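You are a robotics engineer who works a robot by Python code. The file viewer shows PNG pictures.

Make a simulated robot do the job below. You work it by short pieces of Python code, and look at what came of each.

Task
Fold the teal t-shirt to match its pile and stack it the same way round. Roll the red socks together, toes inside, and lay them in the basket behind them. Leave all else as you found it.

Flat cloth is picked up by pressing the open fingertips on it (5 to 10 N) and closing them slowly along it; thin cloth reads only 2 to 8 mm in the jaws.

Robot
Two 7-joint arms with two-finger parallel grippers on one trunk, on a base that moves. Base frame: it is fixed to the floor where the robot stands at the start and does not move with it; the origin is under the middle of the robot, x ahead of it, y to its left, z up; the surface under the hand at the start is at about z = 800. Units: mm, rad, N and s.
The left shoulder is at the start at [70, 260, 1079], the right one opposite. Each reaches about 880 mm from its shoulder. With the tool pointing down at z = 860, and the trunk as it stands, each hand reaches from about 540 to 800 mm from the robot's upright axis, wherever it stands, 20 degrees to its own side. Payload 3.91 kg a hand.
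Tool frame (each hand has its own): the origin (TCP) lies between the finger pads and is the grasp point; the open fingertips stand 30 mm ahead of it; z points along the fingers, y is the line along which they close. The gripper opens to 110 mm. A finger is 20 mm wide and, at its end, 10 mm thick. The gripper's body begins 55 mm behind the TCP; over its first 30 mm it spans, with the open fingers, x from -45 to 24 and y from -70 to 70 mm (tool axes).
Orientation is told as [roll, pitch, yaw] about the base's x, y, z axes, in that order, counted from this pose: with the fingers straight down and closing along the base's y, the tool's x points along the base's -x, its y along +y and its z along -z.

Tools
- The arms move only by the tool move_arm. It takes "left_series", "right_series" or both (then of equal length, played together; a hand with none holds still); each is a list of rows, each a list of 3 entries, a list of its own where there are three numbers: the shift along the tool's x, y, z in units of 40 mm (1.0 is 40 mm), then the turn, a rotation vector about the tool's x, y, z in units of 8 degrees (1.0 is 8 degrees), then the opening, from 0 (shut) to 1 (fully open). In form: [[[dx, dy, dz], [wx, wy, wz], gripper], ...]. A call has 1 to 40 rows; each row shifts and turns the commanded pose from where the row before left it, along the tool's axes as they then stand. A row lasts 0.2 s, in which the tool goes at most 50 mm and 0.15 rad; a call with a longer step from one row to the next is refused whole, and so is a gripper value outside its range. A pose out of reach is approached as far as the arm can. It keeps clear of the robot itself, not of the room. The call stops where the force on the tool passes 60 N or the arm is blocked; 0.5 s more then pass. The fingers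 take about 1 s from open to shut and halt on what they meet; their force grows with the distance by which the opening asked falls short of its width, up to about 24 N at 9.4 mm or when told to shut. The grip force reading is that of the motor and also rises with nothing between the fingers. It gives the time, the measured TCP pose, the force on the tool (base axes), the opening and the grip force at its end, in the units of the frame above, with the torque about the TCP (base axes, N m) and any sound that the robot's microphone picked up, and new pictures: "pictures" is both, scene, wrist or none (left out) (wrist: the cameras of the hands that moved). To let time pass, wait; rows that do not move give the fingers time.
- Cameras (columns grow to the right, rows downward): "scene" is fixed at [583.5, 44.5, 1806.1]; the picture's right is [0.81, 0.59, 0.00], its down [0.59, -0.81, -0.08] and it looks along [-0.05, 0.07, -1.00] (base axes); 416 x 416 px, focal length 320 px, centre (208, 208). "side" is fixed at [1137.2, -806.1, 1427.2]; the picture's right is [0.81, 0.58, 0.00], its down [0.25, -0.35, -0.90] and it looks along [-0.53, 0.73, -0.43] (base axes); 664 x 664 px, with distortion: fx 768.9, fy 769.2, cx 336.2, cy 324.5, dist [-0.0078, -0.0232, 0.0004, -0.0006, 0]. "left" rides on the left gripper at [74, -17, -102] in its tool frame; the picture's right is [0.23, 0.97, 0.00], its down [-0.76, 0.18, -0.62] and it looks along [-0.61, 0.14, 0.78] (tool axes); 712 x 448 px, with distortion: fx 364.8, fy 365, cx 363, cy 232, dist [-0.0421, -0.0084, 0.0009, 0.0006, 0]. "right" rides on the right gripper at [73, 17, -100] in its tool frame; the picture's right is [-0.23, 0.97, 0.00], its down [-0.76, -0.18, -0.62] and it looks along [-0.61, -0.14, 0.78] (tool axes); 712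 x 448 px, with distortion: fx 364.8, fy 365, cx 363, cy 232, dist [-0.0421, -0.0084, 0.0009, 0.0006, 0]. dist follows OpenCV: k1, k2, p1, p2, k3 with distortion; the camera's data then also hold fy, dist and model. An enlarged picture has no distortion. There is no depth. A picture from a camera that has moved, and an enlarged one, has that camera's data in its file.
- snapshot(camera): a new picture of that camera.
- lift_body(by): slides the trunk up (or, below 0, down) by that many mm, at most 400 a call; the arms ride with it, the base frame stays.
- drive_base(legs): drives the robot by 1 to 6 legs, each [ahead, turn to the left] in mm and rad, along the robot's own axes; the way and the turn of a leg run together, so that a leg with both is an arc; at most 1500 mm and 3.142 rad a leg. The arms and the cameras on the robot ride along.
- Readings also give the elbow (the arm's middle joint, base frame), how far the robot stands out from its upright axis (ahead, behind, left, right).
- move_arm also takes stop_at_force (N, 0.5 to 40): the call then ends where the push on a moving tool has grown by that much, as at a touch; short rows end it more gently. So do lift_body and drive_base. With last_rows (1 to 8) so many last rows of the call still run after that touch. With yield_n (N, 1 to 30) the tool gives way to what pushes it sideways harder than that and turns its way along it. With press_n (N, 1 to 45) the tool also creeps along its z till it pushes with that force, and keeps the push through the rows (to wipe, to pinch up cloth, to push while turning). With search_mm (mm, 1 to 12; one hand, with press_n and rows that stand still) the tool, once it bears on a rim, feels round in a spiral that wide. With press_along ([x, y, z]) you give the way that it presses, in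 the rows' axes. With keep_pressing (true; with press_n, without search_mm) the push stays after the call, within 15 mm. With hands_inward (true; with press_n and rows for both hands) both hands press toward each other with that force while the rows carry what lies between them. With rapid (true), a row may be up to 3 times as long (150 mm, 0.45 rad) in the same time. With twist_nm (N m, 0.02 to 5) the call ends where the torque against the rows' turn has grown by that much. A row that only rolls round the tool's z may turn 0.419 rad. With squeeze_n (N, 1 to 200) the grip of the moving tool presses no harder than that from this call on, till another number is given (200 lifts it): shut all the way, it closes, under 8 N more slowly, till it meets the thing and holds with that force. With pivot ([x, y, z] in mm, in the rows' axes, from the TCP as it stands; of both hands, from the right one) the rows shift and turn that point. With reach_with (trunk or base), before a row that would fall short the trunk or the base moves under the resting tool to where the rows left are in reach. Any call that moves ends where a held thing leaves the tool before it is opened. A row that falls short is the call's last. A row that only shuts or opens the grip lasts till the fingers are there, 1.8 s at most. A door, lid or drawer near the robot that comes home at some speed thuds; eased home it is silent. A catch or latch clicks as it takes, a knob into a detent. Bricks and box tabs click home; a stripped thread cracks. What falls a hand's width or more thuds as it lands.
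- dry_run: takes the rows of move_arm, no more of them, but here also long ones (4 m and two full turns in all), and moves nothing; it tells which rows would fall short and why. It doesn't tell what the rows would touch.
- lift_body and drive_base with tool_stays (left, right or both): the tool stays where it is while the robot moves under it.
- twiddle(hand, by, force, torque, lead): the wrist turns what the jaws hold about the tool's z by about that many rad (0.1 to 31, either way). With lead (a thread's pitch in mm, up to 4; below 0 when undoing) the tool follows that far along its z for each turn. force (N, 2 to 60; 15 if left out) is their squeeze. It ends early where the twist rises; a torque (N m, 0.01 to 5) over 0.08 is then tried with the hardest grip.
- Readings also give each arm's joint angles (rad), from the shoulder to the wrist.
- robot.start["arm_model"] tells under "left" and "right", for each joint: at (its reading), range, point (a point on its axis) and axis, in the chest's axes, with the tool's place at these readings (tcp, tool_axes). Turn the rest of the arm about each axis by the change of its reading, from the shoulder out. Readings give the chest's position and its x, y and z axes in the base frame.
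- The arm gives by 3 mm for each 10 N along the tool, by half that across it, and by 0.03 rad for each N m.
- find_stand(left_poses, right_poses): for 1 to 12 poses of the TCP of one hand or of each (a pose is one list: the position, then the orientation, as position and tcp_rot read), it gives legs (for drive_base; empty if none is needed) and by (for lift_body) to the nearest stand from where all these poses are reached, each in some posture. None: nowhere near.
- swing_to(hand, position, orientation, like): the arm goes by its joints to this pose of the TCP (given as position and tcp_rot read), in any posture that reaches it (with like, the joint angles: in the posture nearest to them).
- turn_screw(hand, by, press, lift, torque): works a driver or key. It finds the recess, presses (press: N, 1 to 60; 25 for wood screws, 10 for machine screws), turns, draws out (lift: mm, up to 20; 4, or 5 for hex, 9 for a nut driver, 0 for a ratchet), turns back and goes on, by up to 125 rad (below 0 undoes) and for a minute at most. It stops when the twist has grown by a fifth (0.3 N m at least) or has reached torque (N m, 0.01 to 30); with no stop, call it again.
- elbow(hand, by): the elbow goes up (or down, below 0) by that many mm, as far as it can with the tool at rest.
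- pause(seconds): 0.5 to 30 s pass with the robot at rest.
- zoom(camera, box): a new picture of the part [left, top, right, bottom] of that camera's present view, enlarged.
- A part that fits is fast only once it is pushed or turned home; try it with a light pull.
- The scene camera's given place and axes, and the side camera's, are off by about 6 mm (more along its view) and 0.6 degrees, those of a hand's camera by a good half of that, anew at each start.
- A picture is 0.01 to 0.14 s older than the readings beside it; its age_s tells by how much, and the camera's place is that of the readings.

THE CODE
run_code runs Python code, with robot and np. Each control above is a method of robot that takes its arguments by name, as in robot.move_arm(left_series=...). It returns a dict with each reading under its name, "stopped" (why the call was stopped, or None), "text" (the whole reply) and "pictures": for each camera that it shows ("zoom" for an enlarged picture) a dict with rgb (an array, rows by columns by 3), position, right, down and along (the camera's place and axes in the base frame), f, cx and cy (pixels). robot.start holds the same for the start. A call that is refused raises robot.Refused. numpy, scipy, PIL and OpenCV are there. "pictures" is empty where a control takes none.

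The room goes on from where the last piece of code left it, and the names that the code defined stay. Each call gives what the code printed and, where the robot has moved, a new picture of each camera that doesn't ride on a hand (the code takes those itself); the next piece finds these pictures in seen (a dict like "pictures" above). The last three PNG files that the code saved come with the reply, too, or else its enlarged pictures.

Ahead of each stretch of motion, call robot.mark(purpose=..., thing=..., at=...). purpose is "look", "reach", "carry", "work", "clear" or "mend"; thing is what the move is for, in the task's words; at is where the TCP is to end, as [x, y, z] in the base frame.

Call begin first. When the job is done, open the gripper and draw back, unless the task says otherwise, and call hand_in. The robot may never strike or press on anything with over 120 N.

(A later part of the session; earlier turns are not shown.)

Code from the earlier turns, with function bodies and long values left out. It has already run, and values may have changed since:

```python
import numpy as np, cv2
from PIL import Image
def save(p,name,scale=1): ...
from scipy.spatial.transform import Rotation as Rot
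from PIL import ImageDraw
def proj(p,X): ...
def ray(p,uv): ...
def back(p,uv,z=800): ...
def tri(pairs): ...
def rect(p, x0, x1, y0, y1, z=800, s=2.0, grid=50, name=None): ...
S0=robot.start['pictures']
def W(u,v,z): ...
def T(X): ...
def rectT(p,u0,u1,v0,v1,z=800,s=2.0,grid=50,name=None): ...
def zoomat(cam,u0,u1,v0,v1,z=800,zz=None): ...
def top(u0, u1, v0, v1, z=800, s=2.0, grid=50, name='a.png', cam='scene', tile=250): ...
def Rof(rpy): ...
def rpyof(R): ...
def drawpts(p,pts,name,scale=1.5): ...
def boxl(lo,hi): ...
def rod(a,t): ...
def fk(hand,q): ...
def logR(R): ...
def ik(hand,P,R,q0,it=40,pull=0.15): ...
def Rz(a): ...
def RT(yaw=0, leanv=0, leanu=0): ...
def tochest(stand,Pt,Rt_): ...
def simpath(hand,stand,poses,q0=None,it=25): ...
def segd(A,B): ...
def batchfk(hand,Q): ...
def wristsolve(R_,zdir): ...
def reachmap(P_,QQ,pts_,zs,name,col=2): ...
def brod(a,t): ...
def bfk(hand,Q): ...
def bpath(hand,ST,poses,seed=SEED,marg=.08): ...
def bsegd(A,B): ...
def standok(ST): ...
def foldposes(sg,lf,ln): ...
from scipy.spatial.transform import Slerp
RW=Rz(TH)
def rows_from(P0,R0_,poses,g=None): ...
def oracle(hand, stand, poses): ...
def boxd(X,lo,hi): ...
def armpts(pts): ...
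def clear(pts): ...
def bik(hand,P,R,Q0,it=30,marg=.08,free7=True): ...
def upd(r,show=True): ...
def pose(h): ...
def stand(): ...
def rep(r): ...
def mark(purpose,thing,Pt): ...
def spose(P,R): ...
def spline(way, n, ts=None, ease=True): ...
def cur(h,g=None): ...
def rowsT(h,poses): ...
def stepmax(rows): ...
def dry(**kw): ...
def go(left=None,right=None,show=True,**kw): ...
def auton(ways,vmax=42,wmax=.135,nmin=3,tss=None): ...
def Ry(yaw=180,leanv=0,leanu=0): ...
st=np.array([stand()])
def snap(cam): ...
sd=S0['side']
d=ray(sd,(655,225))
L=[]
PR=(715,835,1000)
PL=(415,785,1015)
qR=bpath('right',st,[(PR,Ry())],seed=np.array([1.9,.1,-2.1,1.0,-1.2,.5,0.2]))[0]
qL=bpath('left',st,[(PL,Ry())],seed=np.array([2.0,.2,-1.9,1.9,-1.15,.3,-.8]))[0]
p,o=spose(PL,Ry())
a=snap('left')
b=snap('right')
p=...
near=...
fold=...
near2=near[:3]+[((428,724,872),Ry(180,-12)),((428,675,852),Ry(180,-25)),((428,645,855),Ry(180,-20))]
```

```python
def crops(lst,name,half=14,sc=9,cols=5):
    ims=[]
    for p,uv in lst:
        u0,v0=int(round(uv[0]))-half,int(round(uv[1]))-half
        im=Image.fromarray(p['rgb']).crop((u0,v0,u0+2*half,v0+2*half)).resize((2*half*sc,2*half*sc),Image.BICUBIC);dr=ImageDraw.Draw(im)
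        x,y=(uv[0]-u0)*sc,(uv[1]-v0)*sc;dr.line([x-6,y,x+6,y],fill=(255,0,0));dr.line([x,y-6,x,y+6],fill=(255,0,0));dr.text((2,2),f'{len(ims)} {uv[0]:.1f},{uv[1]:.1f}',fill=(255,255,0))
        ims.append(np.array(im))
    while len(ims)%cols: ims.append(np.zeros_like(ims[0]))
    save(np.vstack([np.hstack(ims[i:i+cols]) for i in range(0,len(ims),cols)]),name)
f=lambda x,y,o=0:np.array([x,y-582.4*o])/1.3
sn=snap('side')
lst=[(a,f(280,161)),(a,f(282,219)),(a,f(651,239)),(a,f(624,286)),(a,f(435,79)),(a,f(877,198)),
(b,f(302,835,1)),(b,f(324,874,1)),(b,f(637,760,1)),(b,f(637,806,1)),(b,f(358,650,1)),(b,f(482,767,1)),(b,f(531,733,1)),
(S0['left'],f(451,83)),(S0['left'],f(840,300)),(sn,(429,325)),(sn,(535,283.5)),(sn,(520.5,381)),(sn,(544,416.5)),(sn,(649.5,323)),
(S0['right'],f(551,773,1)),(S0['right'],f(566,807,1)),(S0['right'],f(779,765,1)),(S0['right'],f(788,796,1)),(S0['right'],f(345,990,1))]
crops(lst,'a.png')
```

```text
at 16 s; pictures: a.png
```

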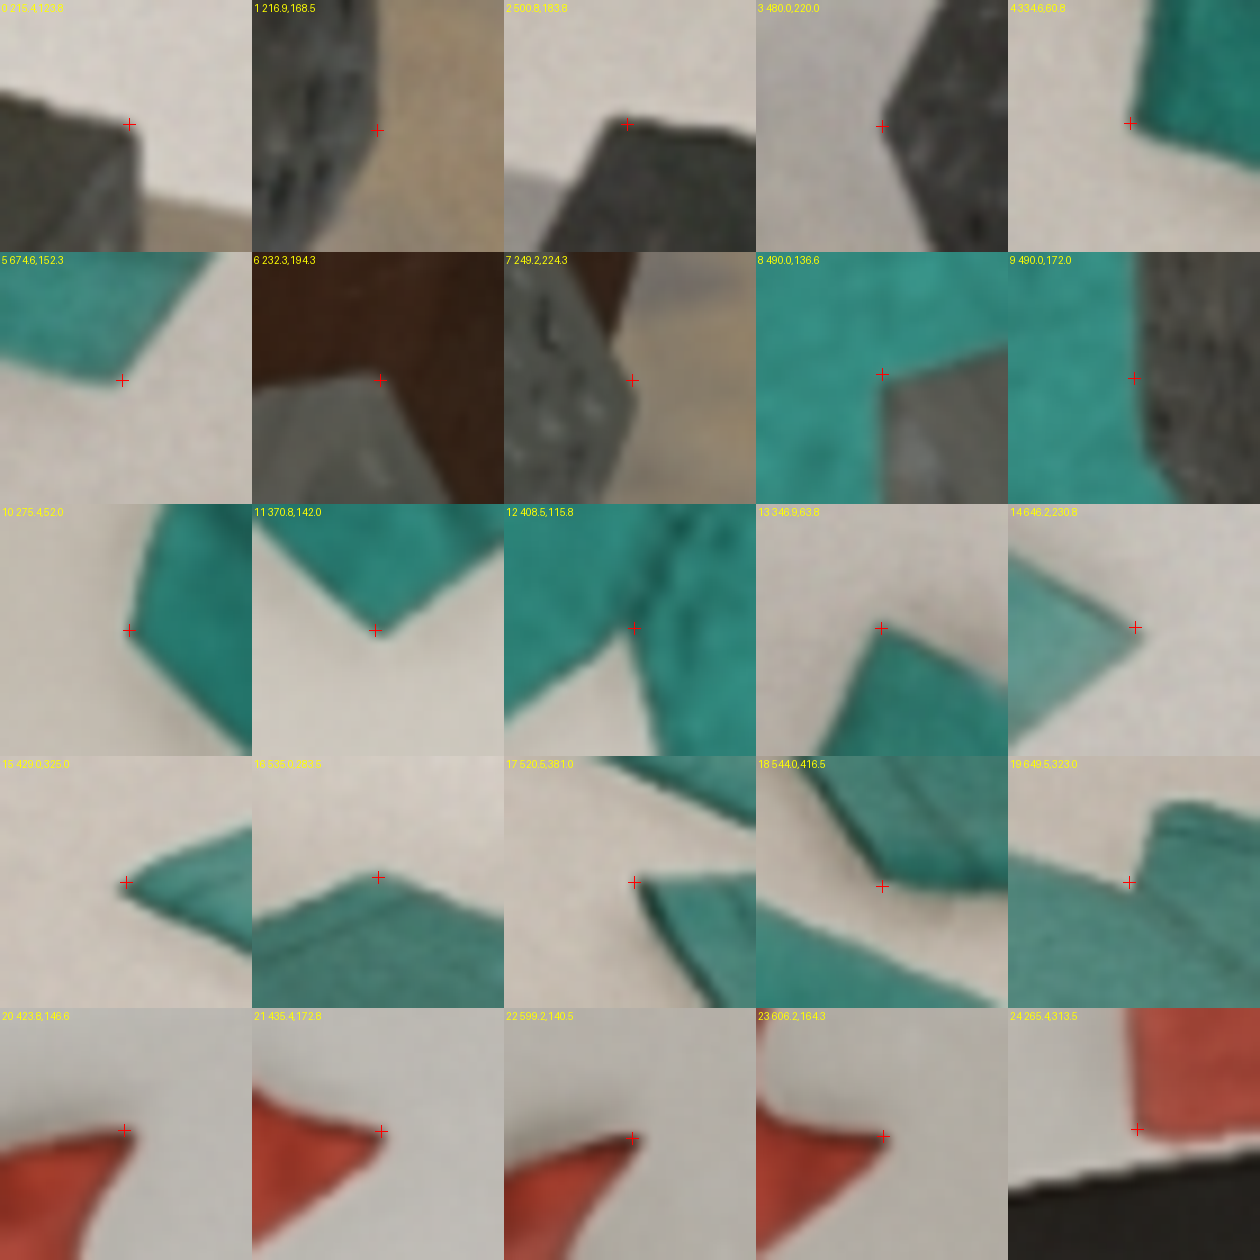

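```python
from scipy.optimize import least_squares
def corr(p,c):
    Rc=np.array([p['right'],p['down'],p['along']]).T;q=dict(p)
    R2=Rc@Rot.from_rotvec(np.radians(c[3:])).as_matrix()
    q['position']=p['position']+Rc@c[:3];q['right'],q['down'],q['along']=R2.T;return q
sc=S0['scene']
pts0={'hemL':(405,803),'hemR':(400.5,471),'pitL':(667,800),'lowL':(652,838),'tipL':(741,891.5),'lowR':(647,431.5),'tipR':(735,374)}
obs=[(k,'scene',sc,proj(sc,W(*v,803)),.4) for k,v in pts0.items()]
sk={'t1':(379,103.5),'t2':(409,118),'t3':(369.5,273),'t4':(397,291.5)}
obs+=[(k,'scene',sc,proj(sc,W(*v,805)),.4) for k,v in sk.items()];pts0.update(sk)
obs+=[('hemL','left',a,(334.6,61.6),1),('hemR','left',a,(674,153.2),1),('tipL','right',b,(275.4,52),1),('lowL','right',b,(371.3,143),1),('pitL','right',b,(407.8,116.3),1),
('hemR','left',S0['left'],(346.9,63.3),1),('hemL','left',S0['left'],(647.6,231.8),1),
('hemR','side',sn,(428,325.6),.7),('hemL','side',sn,(535,283),.7),('lowR','side',sn,(520.5,380.5),.7),('tipR','side',sn,(544,416.3),.7),('pitL','side',sn,(649.8,323.8),.7),
('t1','right',S0['right'],(425.2,147),1),('t2','right',S0['right'],(436,173.2),1),('t3','right',S0['right'],(600.5,140.5),1),('t4','right',S0['right'],(606.8,164.6),1)]
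pz2=robot.zoom(camera='side',box=[180,320,420,530])['pictures']['zoom']
obs+=[(k,'side',pz2,np.array(uv)/1.5,1.5) for k,uv in(('t1',(334,325)),('t2',(411,347)),('t3',(649,188)),('t4',(728,202)))]
fobs=[('left',a,1,-1,(216.4,124.3)),('left',a,-1,-1,(216.9,169.5)),('left',a,1,1,(499,183)),('left',a,-1,1,(480,219.5)),
('right',b,1,-1,(232.5,193)),('right',b,-1,-1,(249.8,226.5)),('right',b,1,1,(490,137.5)),('right',b,-1,1,(491,181))]
names=list(pts0);cams=['scene','side','left','right']
def res(x):
    C={c:x[6*i:6*i+6] for i,c in enumerate(cams)};fg=x[24:27];zt=x[27];Pp={n:x[28+3*i:31+3*i] for i,n in enumerate(names)}
    r=[]
    for k,c,p,uv,s in obs: r+=list((proj(corr(p,C[c]),W(*Pp[k]))-uv)/s)
    for h,p,sx,sy,uv in fobs:
        P,R=pose(h);r+=list((proj(corr(p,C[h]),RW@(P+R@[sx*fg[0],sy*fg[1],fg[2]]))-uv)/1.5)
    for c in cams:
        k=1 if c in('scene','side') else .6;r+=list(C[c]/(np.array([5,5,9,.5,.5,.5])*k))
    r+=[(fg[0]-9)/1.5,(fg[1]-55)/.7,(fg[2]-30)/1,(zt-803)/3]+[(Pp[n][2]-zt)/1.5 for n in names]
    return np.array(r)
x0=np.r_[np.zeros(24),9,55,30,803,np.ravel([[*pts0[n],803] for n in names])]
sol=least_squares(res,x0);x=sol.x;print('cost',sol.cost,len(sol.fun),np.round(abs(sol.fun).max(),1))
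CAL={c:x[6*i:6*i+6] for i,c in enumerate(cams)}
for c in cams:print(c,np.round(CAL[c],2))
print(x[24:28]);
for i,n in enumerate(names):print(n,np.round(x[28+3*i:31+3*i],1),pts0[n])
print(np.round(sol.fun[:2*len(obs)+16],1))
```

```text
cost 15.063768915946266 117 1.8
scene [ 1.81  0.19 -1.79 -0.23  0.09 -0.04]
side [-4.66  1.07  0.59 -0.06 -0.03 -0.09]
left [0.63 0.53 5.14 0.05 0.12 0.16]
right [ 0.05 -3.01 -9.86 -0.06  0.19  0.32]
[  9.62916661  55.44751091  29.69137747 800.83646293]
hemL [409.8 804.3 800.8] (405, 803)
hemR [407.4 471.7 801.3] (400.5, 471)
pitL [672.6 802.8 800.6] (667, 800)
lowL [656.3 838.8 802.1] (652, 838)
tipL [747.  894.4 800.7] (741, 891.5)
lowR [652.5 432.6 801.8] (647, 431.5)
tipR [741.4 374.7 800.3] (735, 374)
t1 [383.5 102.4 801.4] (379, 103.5)
t2 [413.5 117.2 799.7] (409, 118)
t3 [373.5 273.1 801. ] (369.5, 273)
t4 [401.1 292.6 799.1] (397, 291.5)
[ 0.   0.1  1.1  1.   0.3 -0.2 -0.9 -0.3  0.2  0.   0.2 -0.3 -0.1  0.2
 -0.4  0.1 -0.1  0.  -0.4 -0.3  0.2 -0.4  0.4  0.5 -0.1  0.2  0.1  0.
 -0.4 -0.5 -0.1 -0.6  0.1 -0.7  0.2 -0.5  0.2 -0.1  1.8  0.1 -0.2  0.6
  0.1 -0.3 -0.9 -0.5  0.1 -0.2  0.1  0.4  0.2  0.3  0.4  1.   0.3  0.2
 -0.2 -0.3 -0.   0.4 -0.9 -0.   0.1 -0.4  0.1  0.1 -0.   0.1 -0.6  0.6
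 -0.2  0.2  0.3  0.3 -0.1  0.4 -0.1 -1.3]
at 16 s; pictures: 047_zoom.png
```

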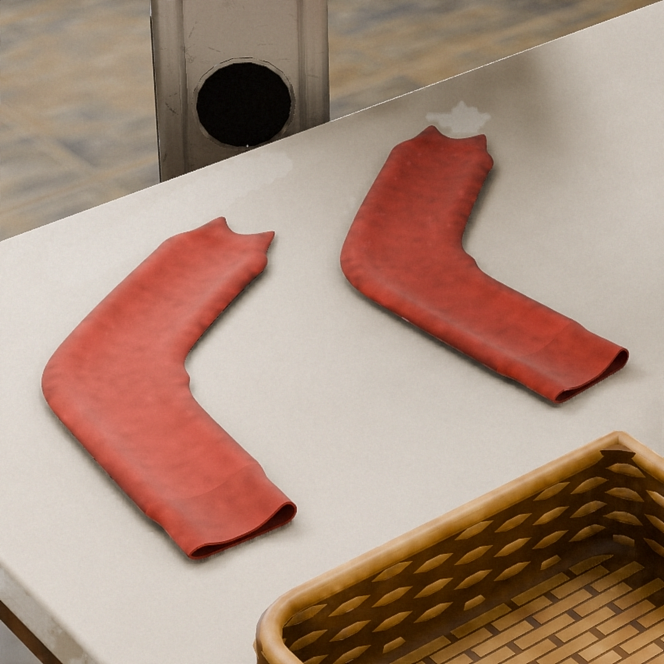

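```python
def snap(cam): return corr(robot.snapshot(camera=cam)['pictures'][cam],CAL[cam])
def zoom(cam,box): return corr(robot.zoom(camera=cam,box=[int(x) for x in box])['pictures']['zoom'],CAL[cam])
SC={c:corr(S0[c],CAL[c]) for c in('scene','side')}
def zoomat(cam,u0,u1,v0,v1,z=800,zz=None):
    p=SC[cam] if cam in SC else snap(cam)
    pts=np.array([W(a,b,c) for a in (u0,u1) for b in (v0,v1) for c in (z,zz or z)])
    uv=proj(p,pts); h,w=p['rgb'].shape[:2]
    l,t=np.maximum(uv.min(0),0); r,b=np.minimum(uv.max(0),[w,h])
    return zoom(cam,[l,t,r,b])
def wrists(name='w.png',s=1.3):
    global wl,wr
    wl=snap('left');wr=snap('right');save(np.vstack([wl['rgb'],wr['rgb']]),name,s)
L=[cur('left'),((430,780,900),Ry(),36/110),((432,779,838),Ry(),36/110)]
Rr=[cur('right'),((740,858,900),Ry(),38/110),((743,861,838),Ry(),38/110)]
pl,pr=auton([L,Rr],vmax=32)
mark('reach','teal t-shirt',(743,861,838))
go(left=pl,right=pr);wrists()
```

```text
t 18.0 stopped None stand [ 239.5  361.3   56.7 1164. ]
  left [431.2 779.7 837.6] z [ 0.  0. -1.] x [ 1. -0. -0.] open 36.0 grip 0.0 F [-0.2 -0.   0.3] q [ 1.77  0.1  -2.1   1.87 -1.03  0.04 -0.83]
  right [743.1 861.4 837.8] z [ 0.  0. -1.] x [ 1. -0.  0.] open 38.0 grip 0.0 F [-0.   0.1 -0.1] q [ 1.6  -0.12 -2.46  0.53 -1.03  0.75  0.28]
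  * left joints allow a turn about the tool's z of [2.269, -3.84]
  * right joints allow a turn about the tool's z of [2.967, -3.491]
at 18 s; pictures: scene, side, w.png
```

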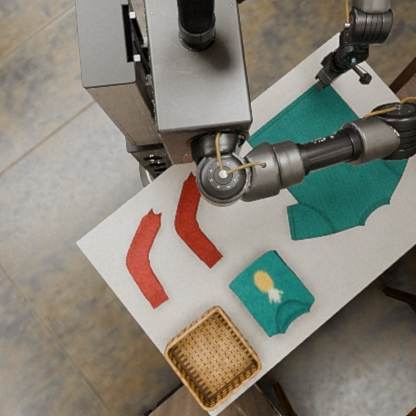

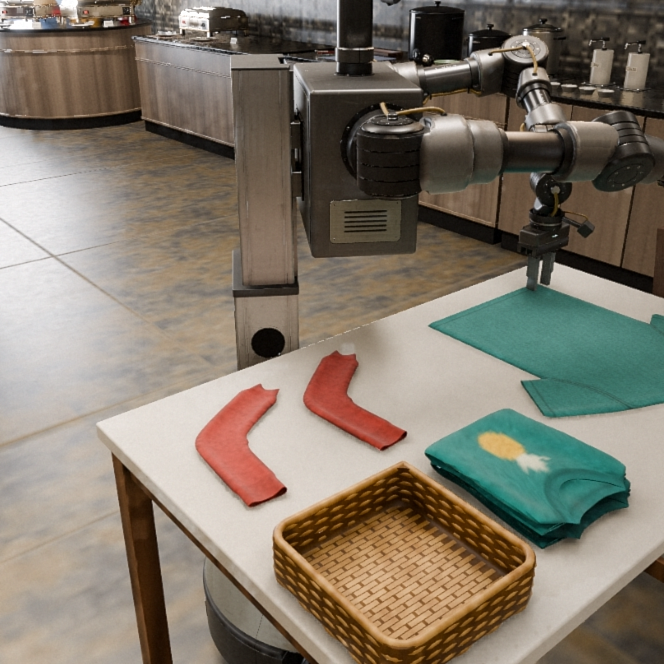

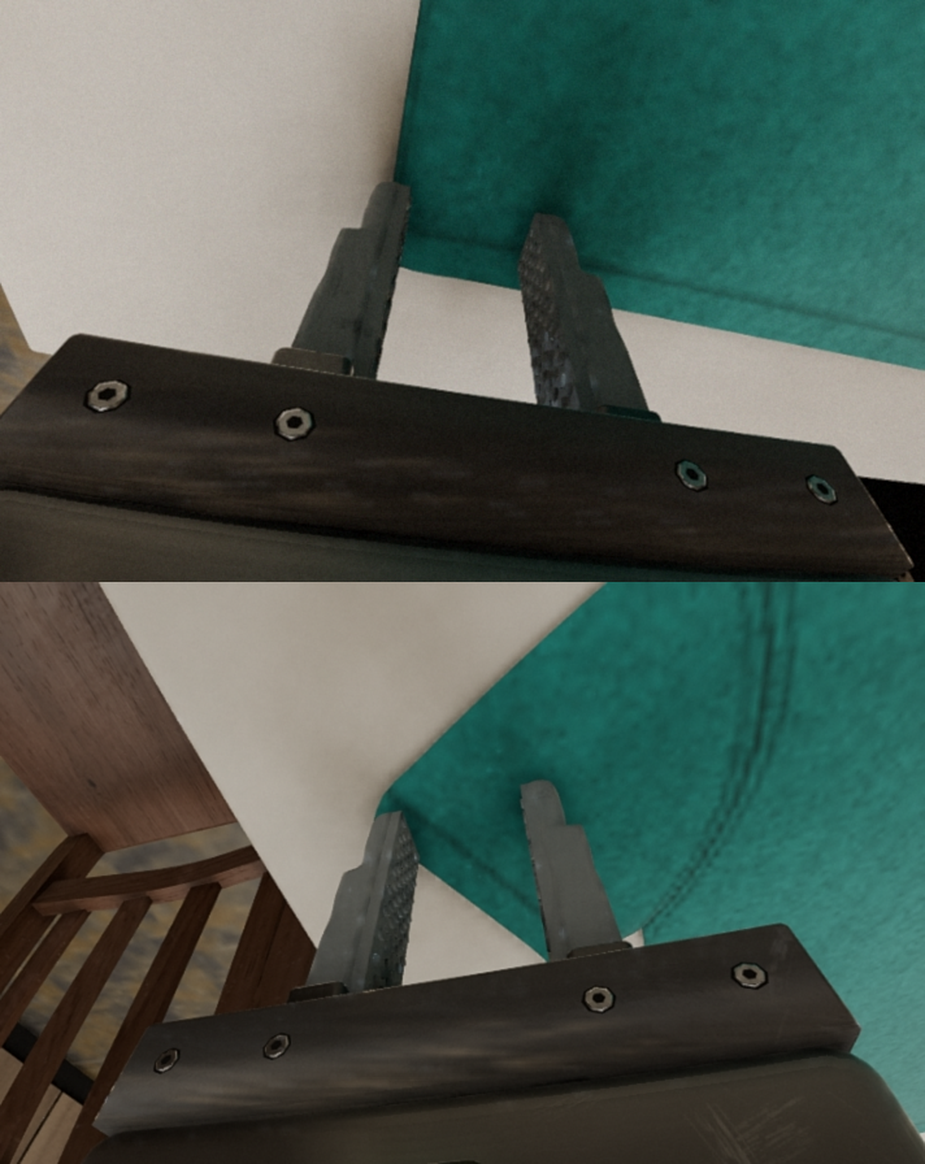

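```python
def pinch_rows(h,o0,shift,nstill=5,nclose=8,pre=(0,0,0)):
    P,R=pose(h);P=P+np.array(pre,float);out=[(P,R,o0/110)]*nstill
    for i in range(1,nclose+1):
        f=i/nclose;out.append((P+np.array(shift,float)*f,R,max(0,o0*(1-f))/110))
    return out+[out[-1]]*3
mark('work','teal t-shirt',(743,845,832))
r=go(left=pinch_rows('left',36,(0,-14,0),pre=(0,-2,0)),right=pinch_rows('right',38,(0,-15,0)),press_n=7)
print(r['text']);wrists()
```

```text
t 21.6 stopped None stand [ 239.5  361.3   56.7 1164. ]
  left [431.2 764.2 832.1] z [-0.    0.01 -1.  ] x [ 1.  0. -0.] open 5.3 grip 4.4 F [-1.1  2.3  8.7] q [ 1.76  0.07 -2.1   1.88 -1.04  0.02 -0.78]
  right [742.9 847.  831.6] z [ 0.  0. -1.] x [ 1. -0.  0.] open 4.0 grip 24.0 F [0.1 1.5 5.3] q [ 1.62 -0.04 -2.33  0.68 -1.07  0.6   0.28]
  * left joints allow a turn about the tool's z of [2.269, -3.84]
  * right joints allow a turn about the tool's z of [3.142, -3.491]
clock: 21.6
left_position: [603.3, 637.2, 832.1]
left_tcp_rot: [-0.009, -0.003, 2.899]
left_wrist_force: [-0.5, 2.5, 8.7]
left_mean force: [0.58, 2.22, 6.94]
left_ft_torque: [-0.04, 0.09, 0.0]
left_opening: 5.3
left_grip_force: 4.4
left_joint angles: [1.756, 0.068, -2.098, 1.885, -1.037, 0.023, -0.784]
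left_elbow: [472.0, 787.0, 1218.0]
right_position: [925.7, 642.1, 831.6]
right_tcp_rot: [-0.005, 0.003, 2.897]
right_wrist_force: [0.5, 1.4, 5.3]
right_mean force: [0.18, 1.65, 6.98]
right_ft_torque: [0.06, -0.01, 0.01]
right_opening: 4.0
right_grip_force: 24.0
right_joint angles: [1.616, -0.038, -2.328, 0.679, -1.066, 0.595, 0.276]
right_elbow: [800.0, 434.0, 1160.0]
left joints allow a turn about the tool's z of: [2.269, -3.84]
right joints allow a turn about the tool's z of: [3.142, -3.491]
trunk travel left (down, up): [-673.0, 267.0]
robot x, y, heading: [319.8, 292.6, 0.746]
stands out: [740.0, 280.0, 340.0, 330.0]
chest position: [318.6, 294.0, 1164.0]
chest axes: [[0.7354, 0.6776, 0.0009], [-0.6776, 0.7354, -0.0004], [-0.0009, -0.0003, 1.0]]
at 22 s; pictures: scene, side, w.png
```

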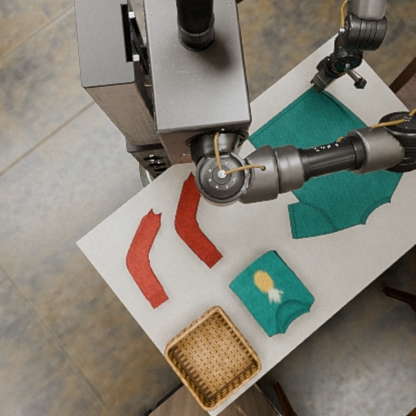

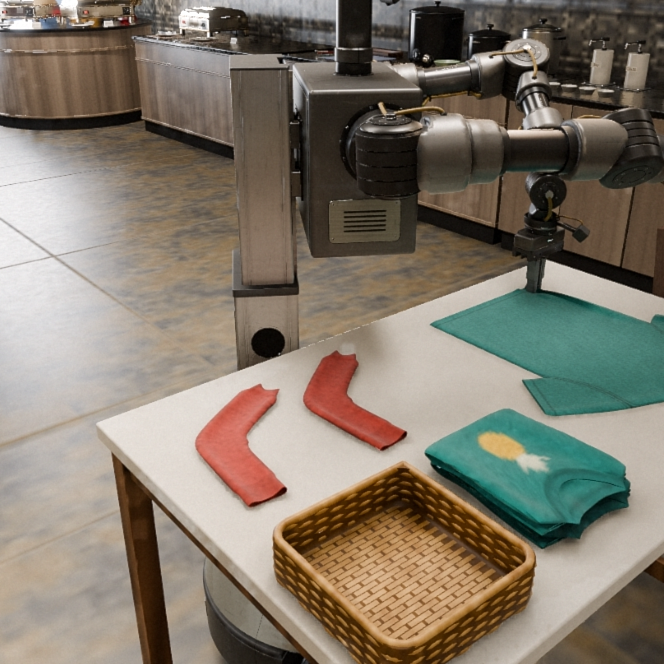

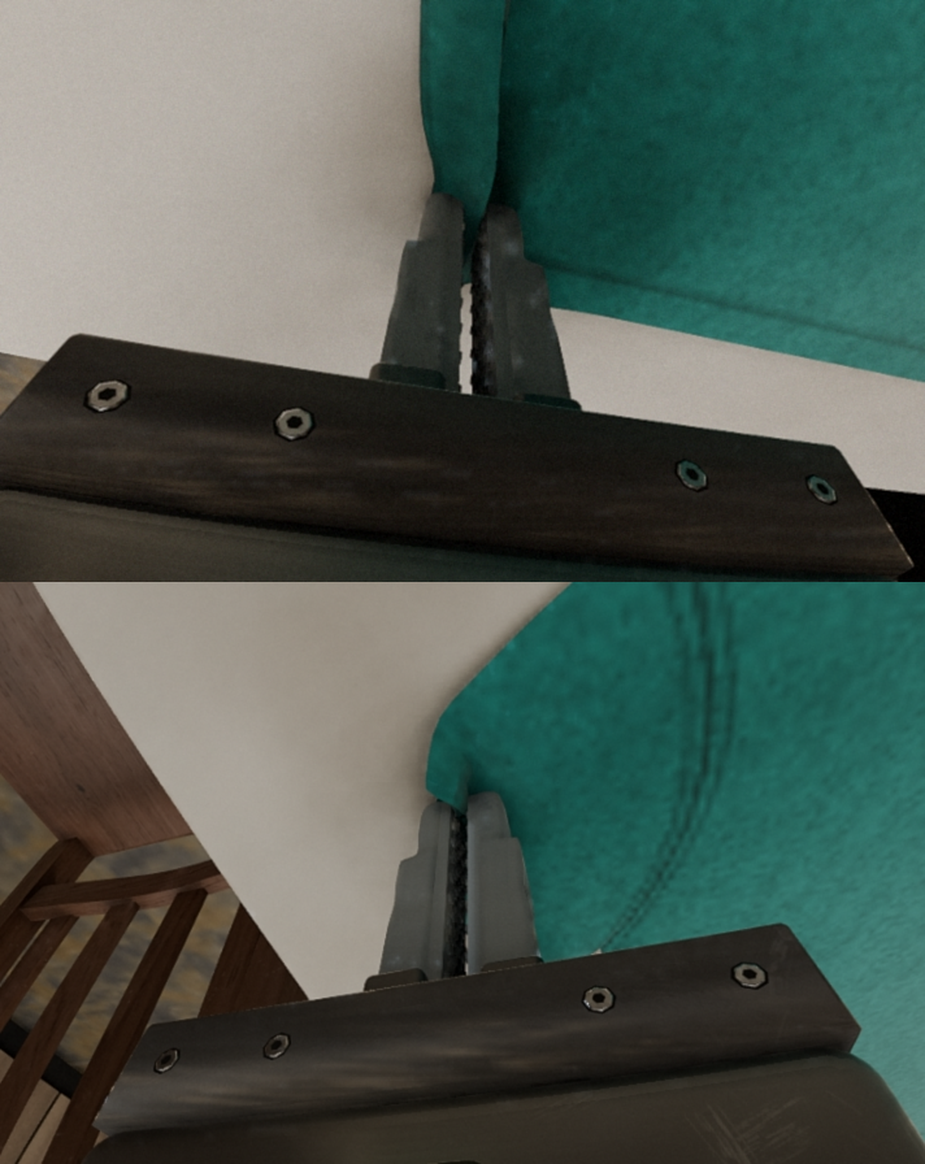

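```python
top(350,900,350,950,z=801,s=2,name='a.png')
save(zoom('side',[480,250,640,340]),'b.png',1.4)
save(np.hstack([zoom('left',[280,40,460,260])['rgb'],zoom('right',[270,60,450,280])['rgb']]),'c.png',1.2)
```

```text
at 22 s; pictures: a.png, b.png, c.png
```

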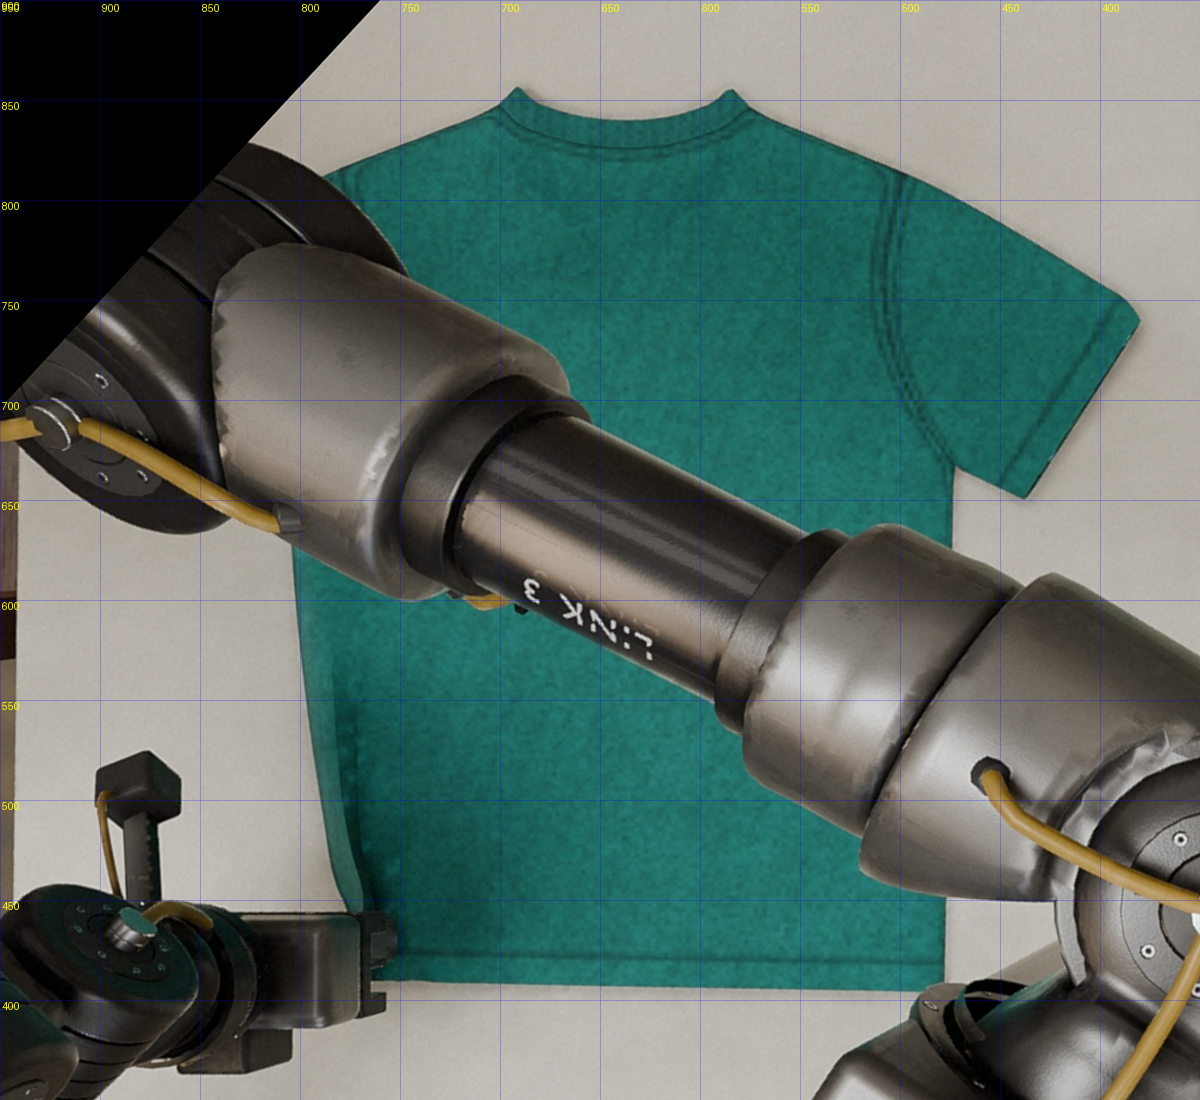

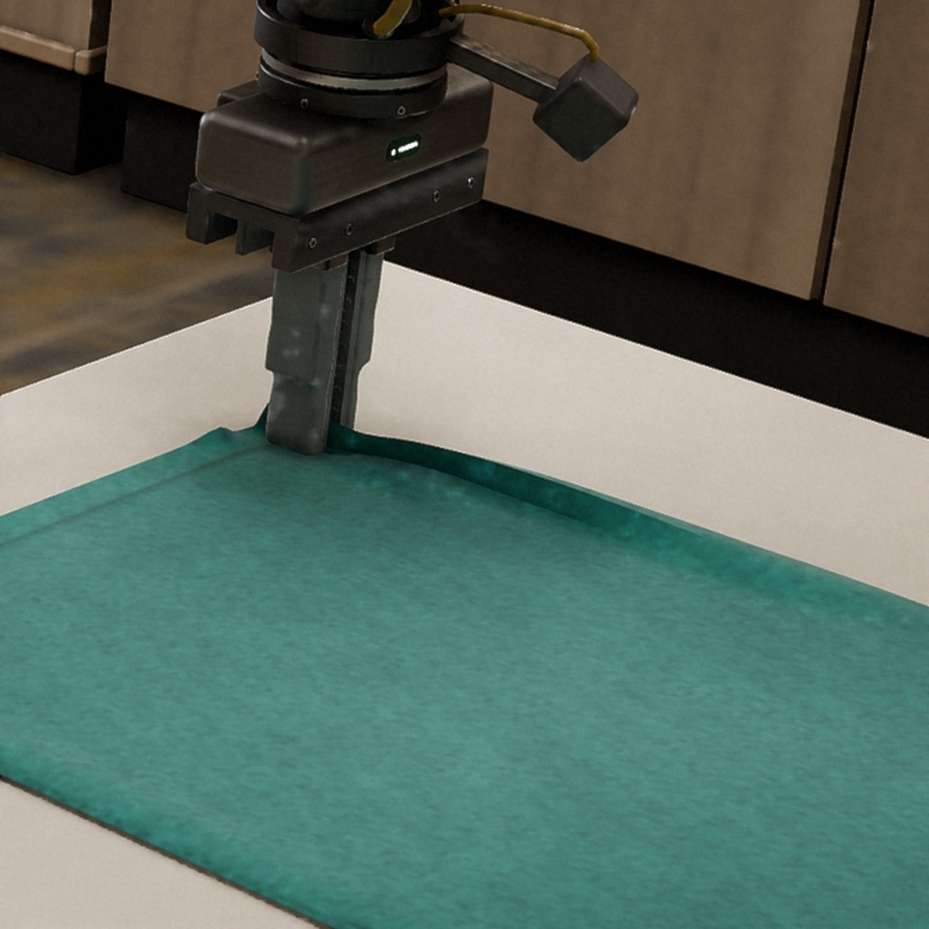

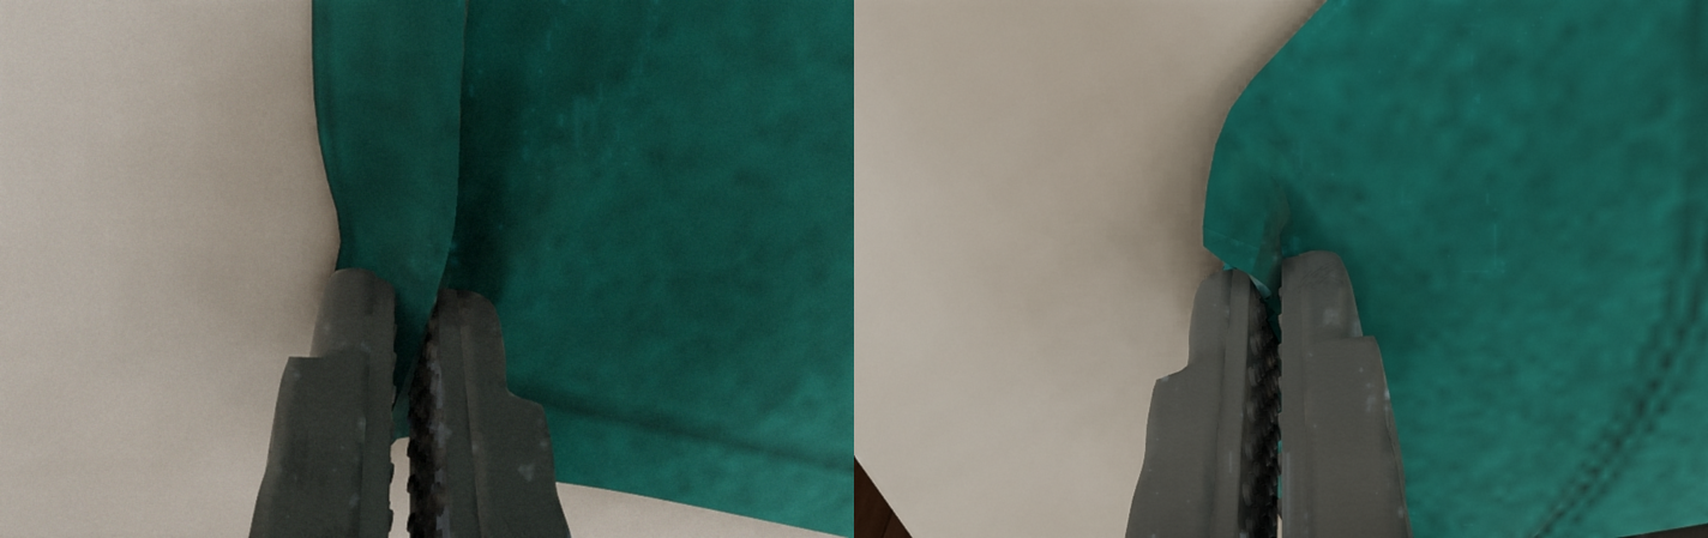

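```python
def tipof(h): P,R=pose(h);return P+30*R[:,2]
def easet(n,a=.2):
    vel=np.minimum(1,np.minimum((np.arange(n)+.7)/n/a,(n-np.arange(n)-.3)/n/a));return np.cumsum(vel)/vel.sum()
def arc(h,end,peak,Rend,n,g=0,pw=1.0,rot0=.1):
    t0=tipof(h);_,R0_=pose(h);end=np.array(end,float);out=[];sl=Slerp([0,1],Rot.from_matrix([R0_,Rend]))
    for t in easet(n):
        a=np.pi*t;f=(1-np.cos(a))/2
        tip=t0+(end-t0)*f;tip[2]+=(peak-(t0[2]+end[2])/2)*np.sin(a)**pw if t<1-1e-9 else 0
        R=sl(np.clip((t-rot0)/(1-rot0),0,1)).as_matrix();out.append((tip-30*R[:,2],R,g))
    return out
n=18
pl=arc('left',(431,704,819),838,Ry(180,-28),n);pr=arc('right',(745,615,820),895,Ry(180,-40),n)
print(stepmax(rowsT('left',pl)),stepmax(rowsT('right',pr)))
r=dry(left=pl,right=pr)
if 'every row' in r['text']:
    mark('work','teal t-shirt',pr[-1][0]);go(left=pl,right=pr);wrists()
    save(zoom('side',[450,230,664,420]),'b.png',1.4)
```

```text
(np.float64(7.9), np.float64(0.036)) (np.float64(26.1), np.float64(0.052))
dry: every row is in reach
t 25.7 stopped None stand [ 239.5  361.3   56.7 1163. ]
  left [431.4 689.5 843. ] z [ 0.    0.46 -0.89] x [ 1. -0. -0.] open 5.0 grip 3.5 F [-1.2 -0.2 -0.5] q [ 1.79 -0.41 -2.1   2.04 -1.4  -0.16 -0.13]
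  right [745.4 594.4 840.3] z [-0.    0.63 -0.77] x [1. 0. 0.] open 3.6 grip 24.0 F [-0.1  0.1 -0.1] q [ 1.46  1.17 -1.96  2.23 -0.47 -0.52  0.11]
  * left joints allow a turn about the tool's z of [2.793, -3.142]
  * right joints allow a turn about the tool's z of [2.793, -2.967]
at 26 s; pictures: scene, side, w.png, b.png
```

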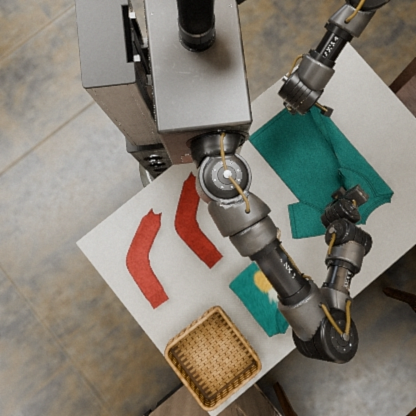

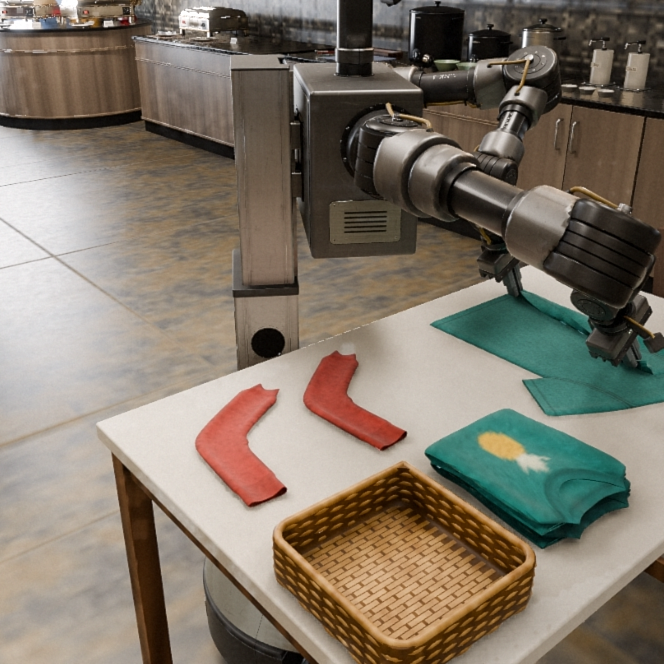

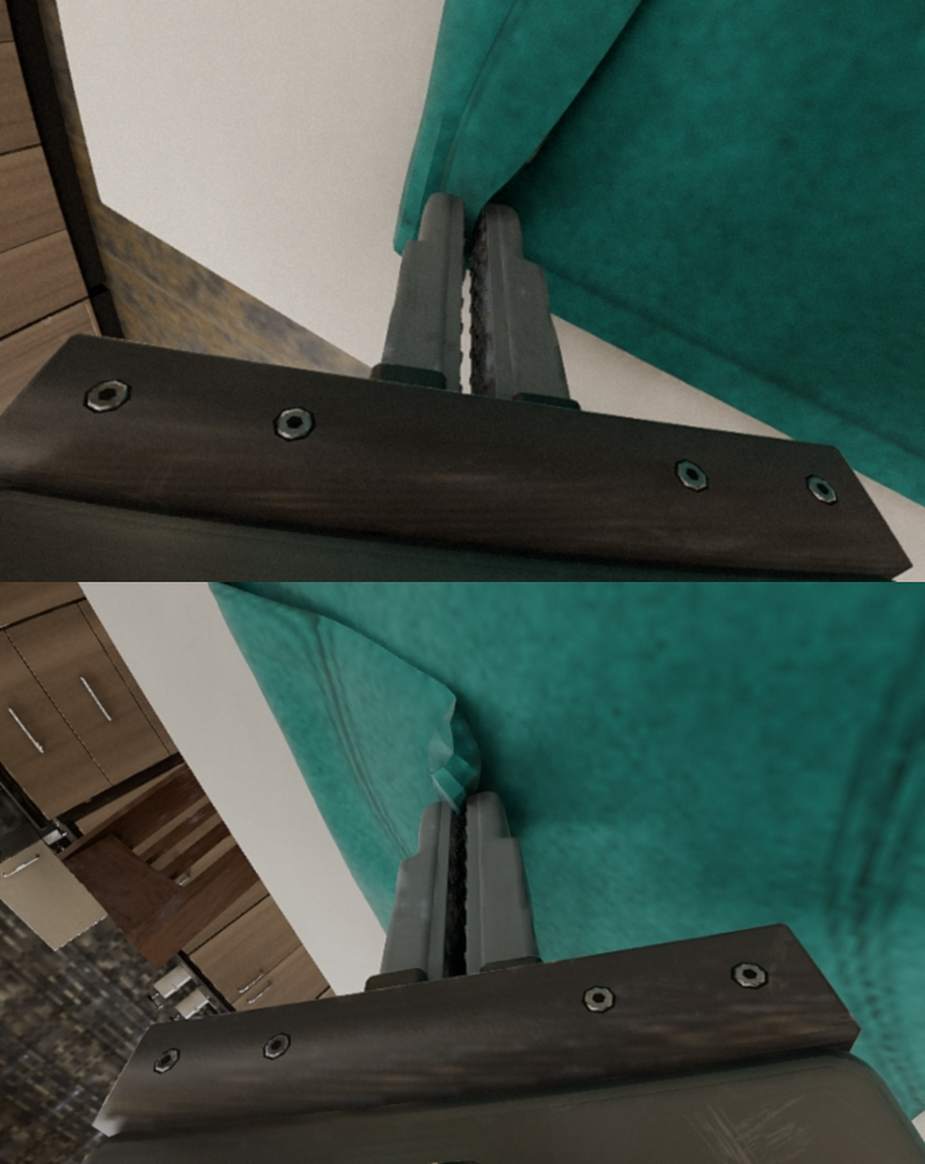

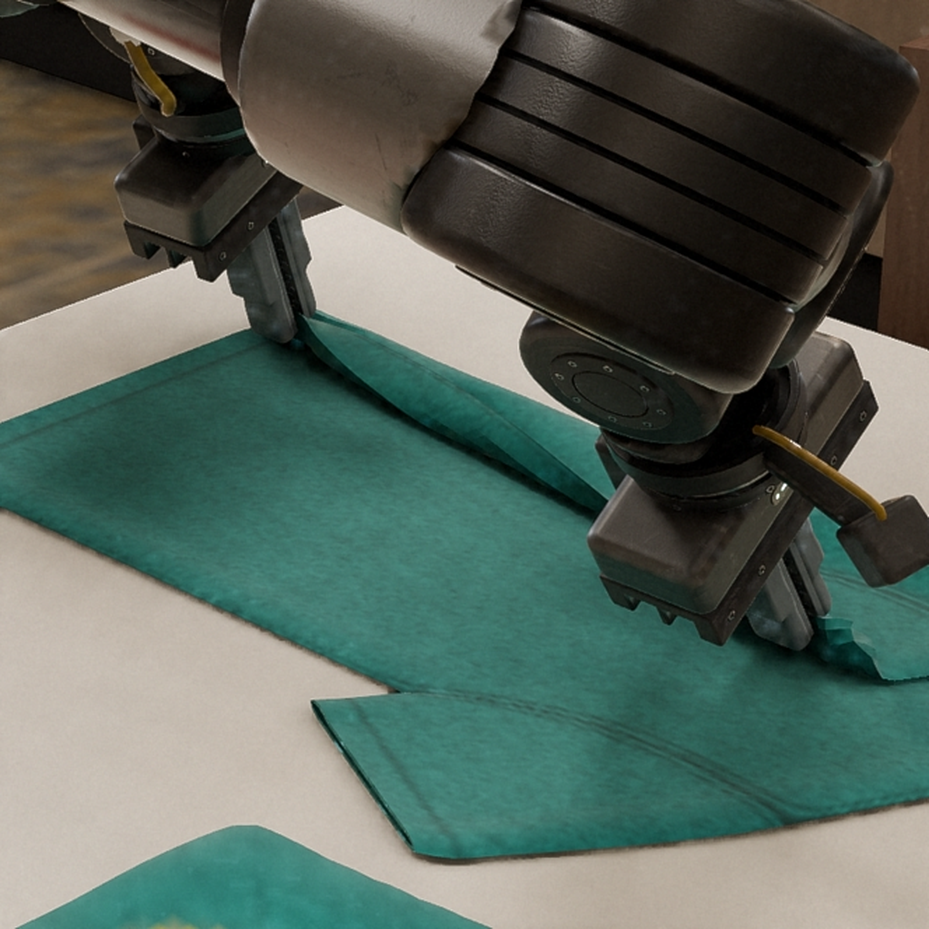

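```python
top(350,900,350,850,z=803,s=2,name='a.png')
rectT(wl,380,720,560,800,z=806,s=3,grid=20,name='b.png')
rectT(wr,560,900,520,800,z=806,s=3,grid=20,name='c.png')
```

```text
at 26 s; pictures: a.png, b.png, c.png
```

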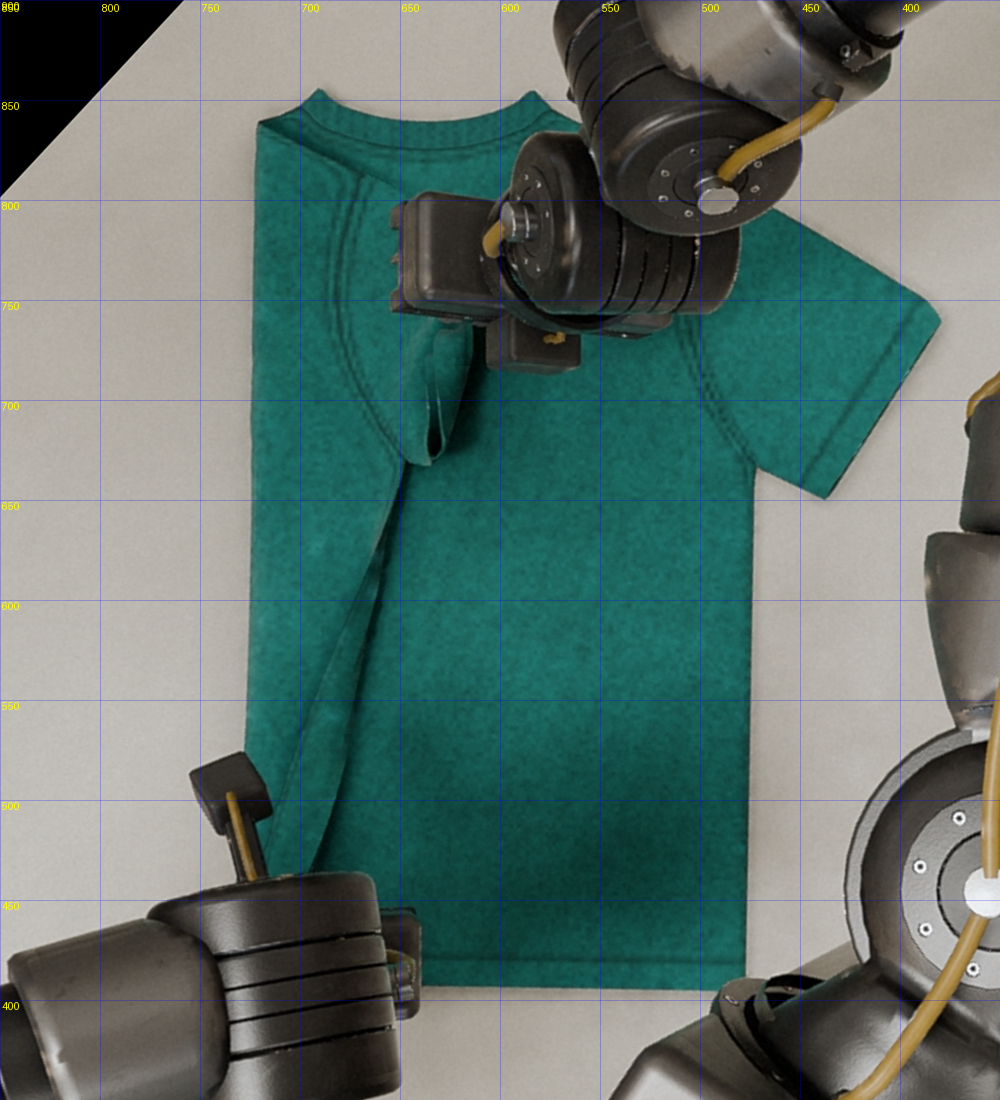

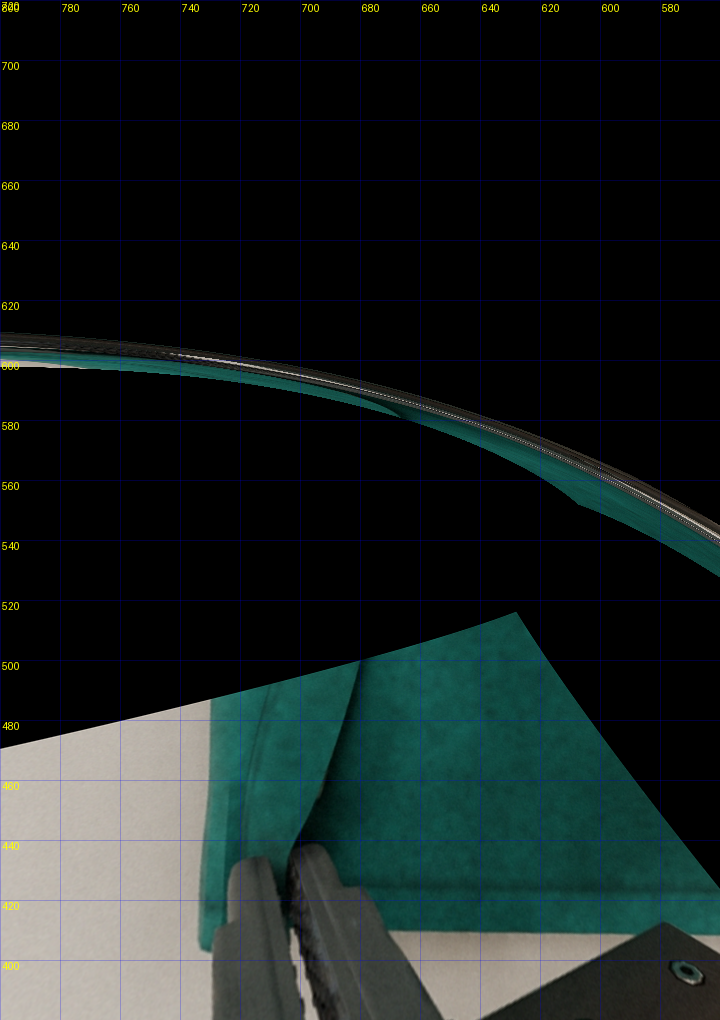

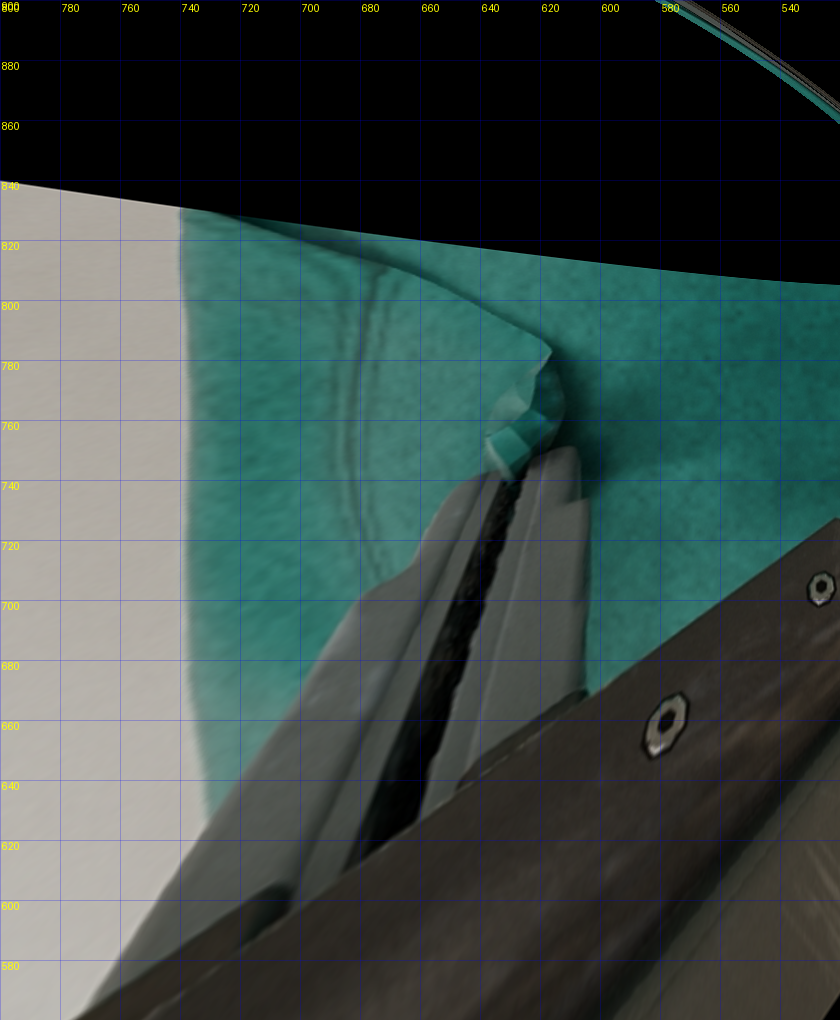

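```python
def tp(tip,R,o): return (np.array(tip,float)-30*R[:,2],R,o/110)
pl=spline([cur('left'),tp((431,696,819),Ry(180,-18),30)],4,ease=False)
pr=spline([cur('right'),tp((745,604,823),Ry(180,-30),30)],4,ease=False)
mark('clear','teal t-shirt',pr[-1][0]);go(left=pl,right=pr);wrists()
save(zoom('side',[450,230,664,420]),'b.png',1.4)
```

```text
t 27.1 stopped None stand [ 239.5  361.3   56.7 1163. ]
  left [431.5 686.7 847.2] z [-0.    0.31 -0.95] x [ 1. -0. -0.] open 30.4 grip 0.0 F [-0.6  0.  -0.4] q [ 1.81 -0.28 -2.06  2.06 -1.29 -0.13 -0.26]
  right [744.3 588.8 848. ] z [-0.    0.51 -0.86] x [ 1. -0. -0.] open 30.0 grip 0.1 F [-0.   0.1 -0.1] q [ 1.59  1.09 -1.97  2.23 -0.75 -0.46  0.35]
  * left joints allow a turn about the tool's z of [2.793, -3.142]
  * right joints allow a turn about the tool's z of [2.618, -3.316]
at 27 s; pictures: scene, side, w.png, b.png
```

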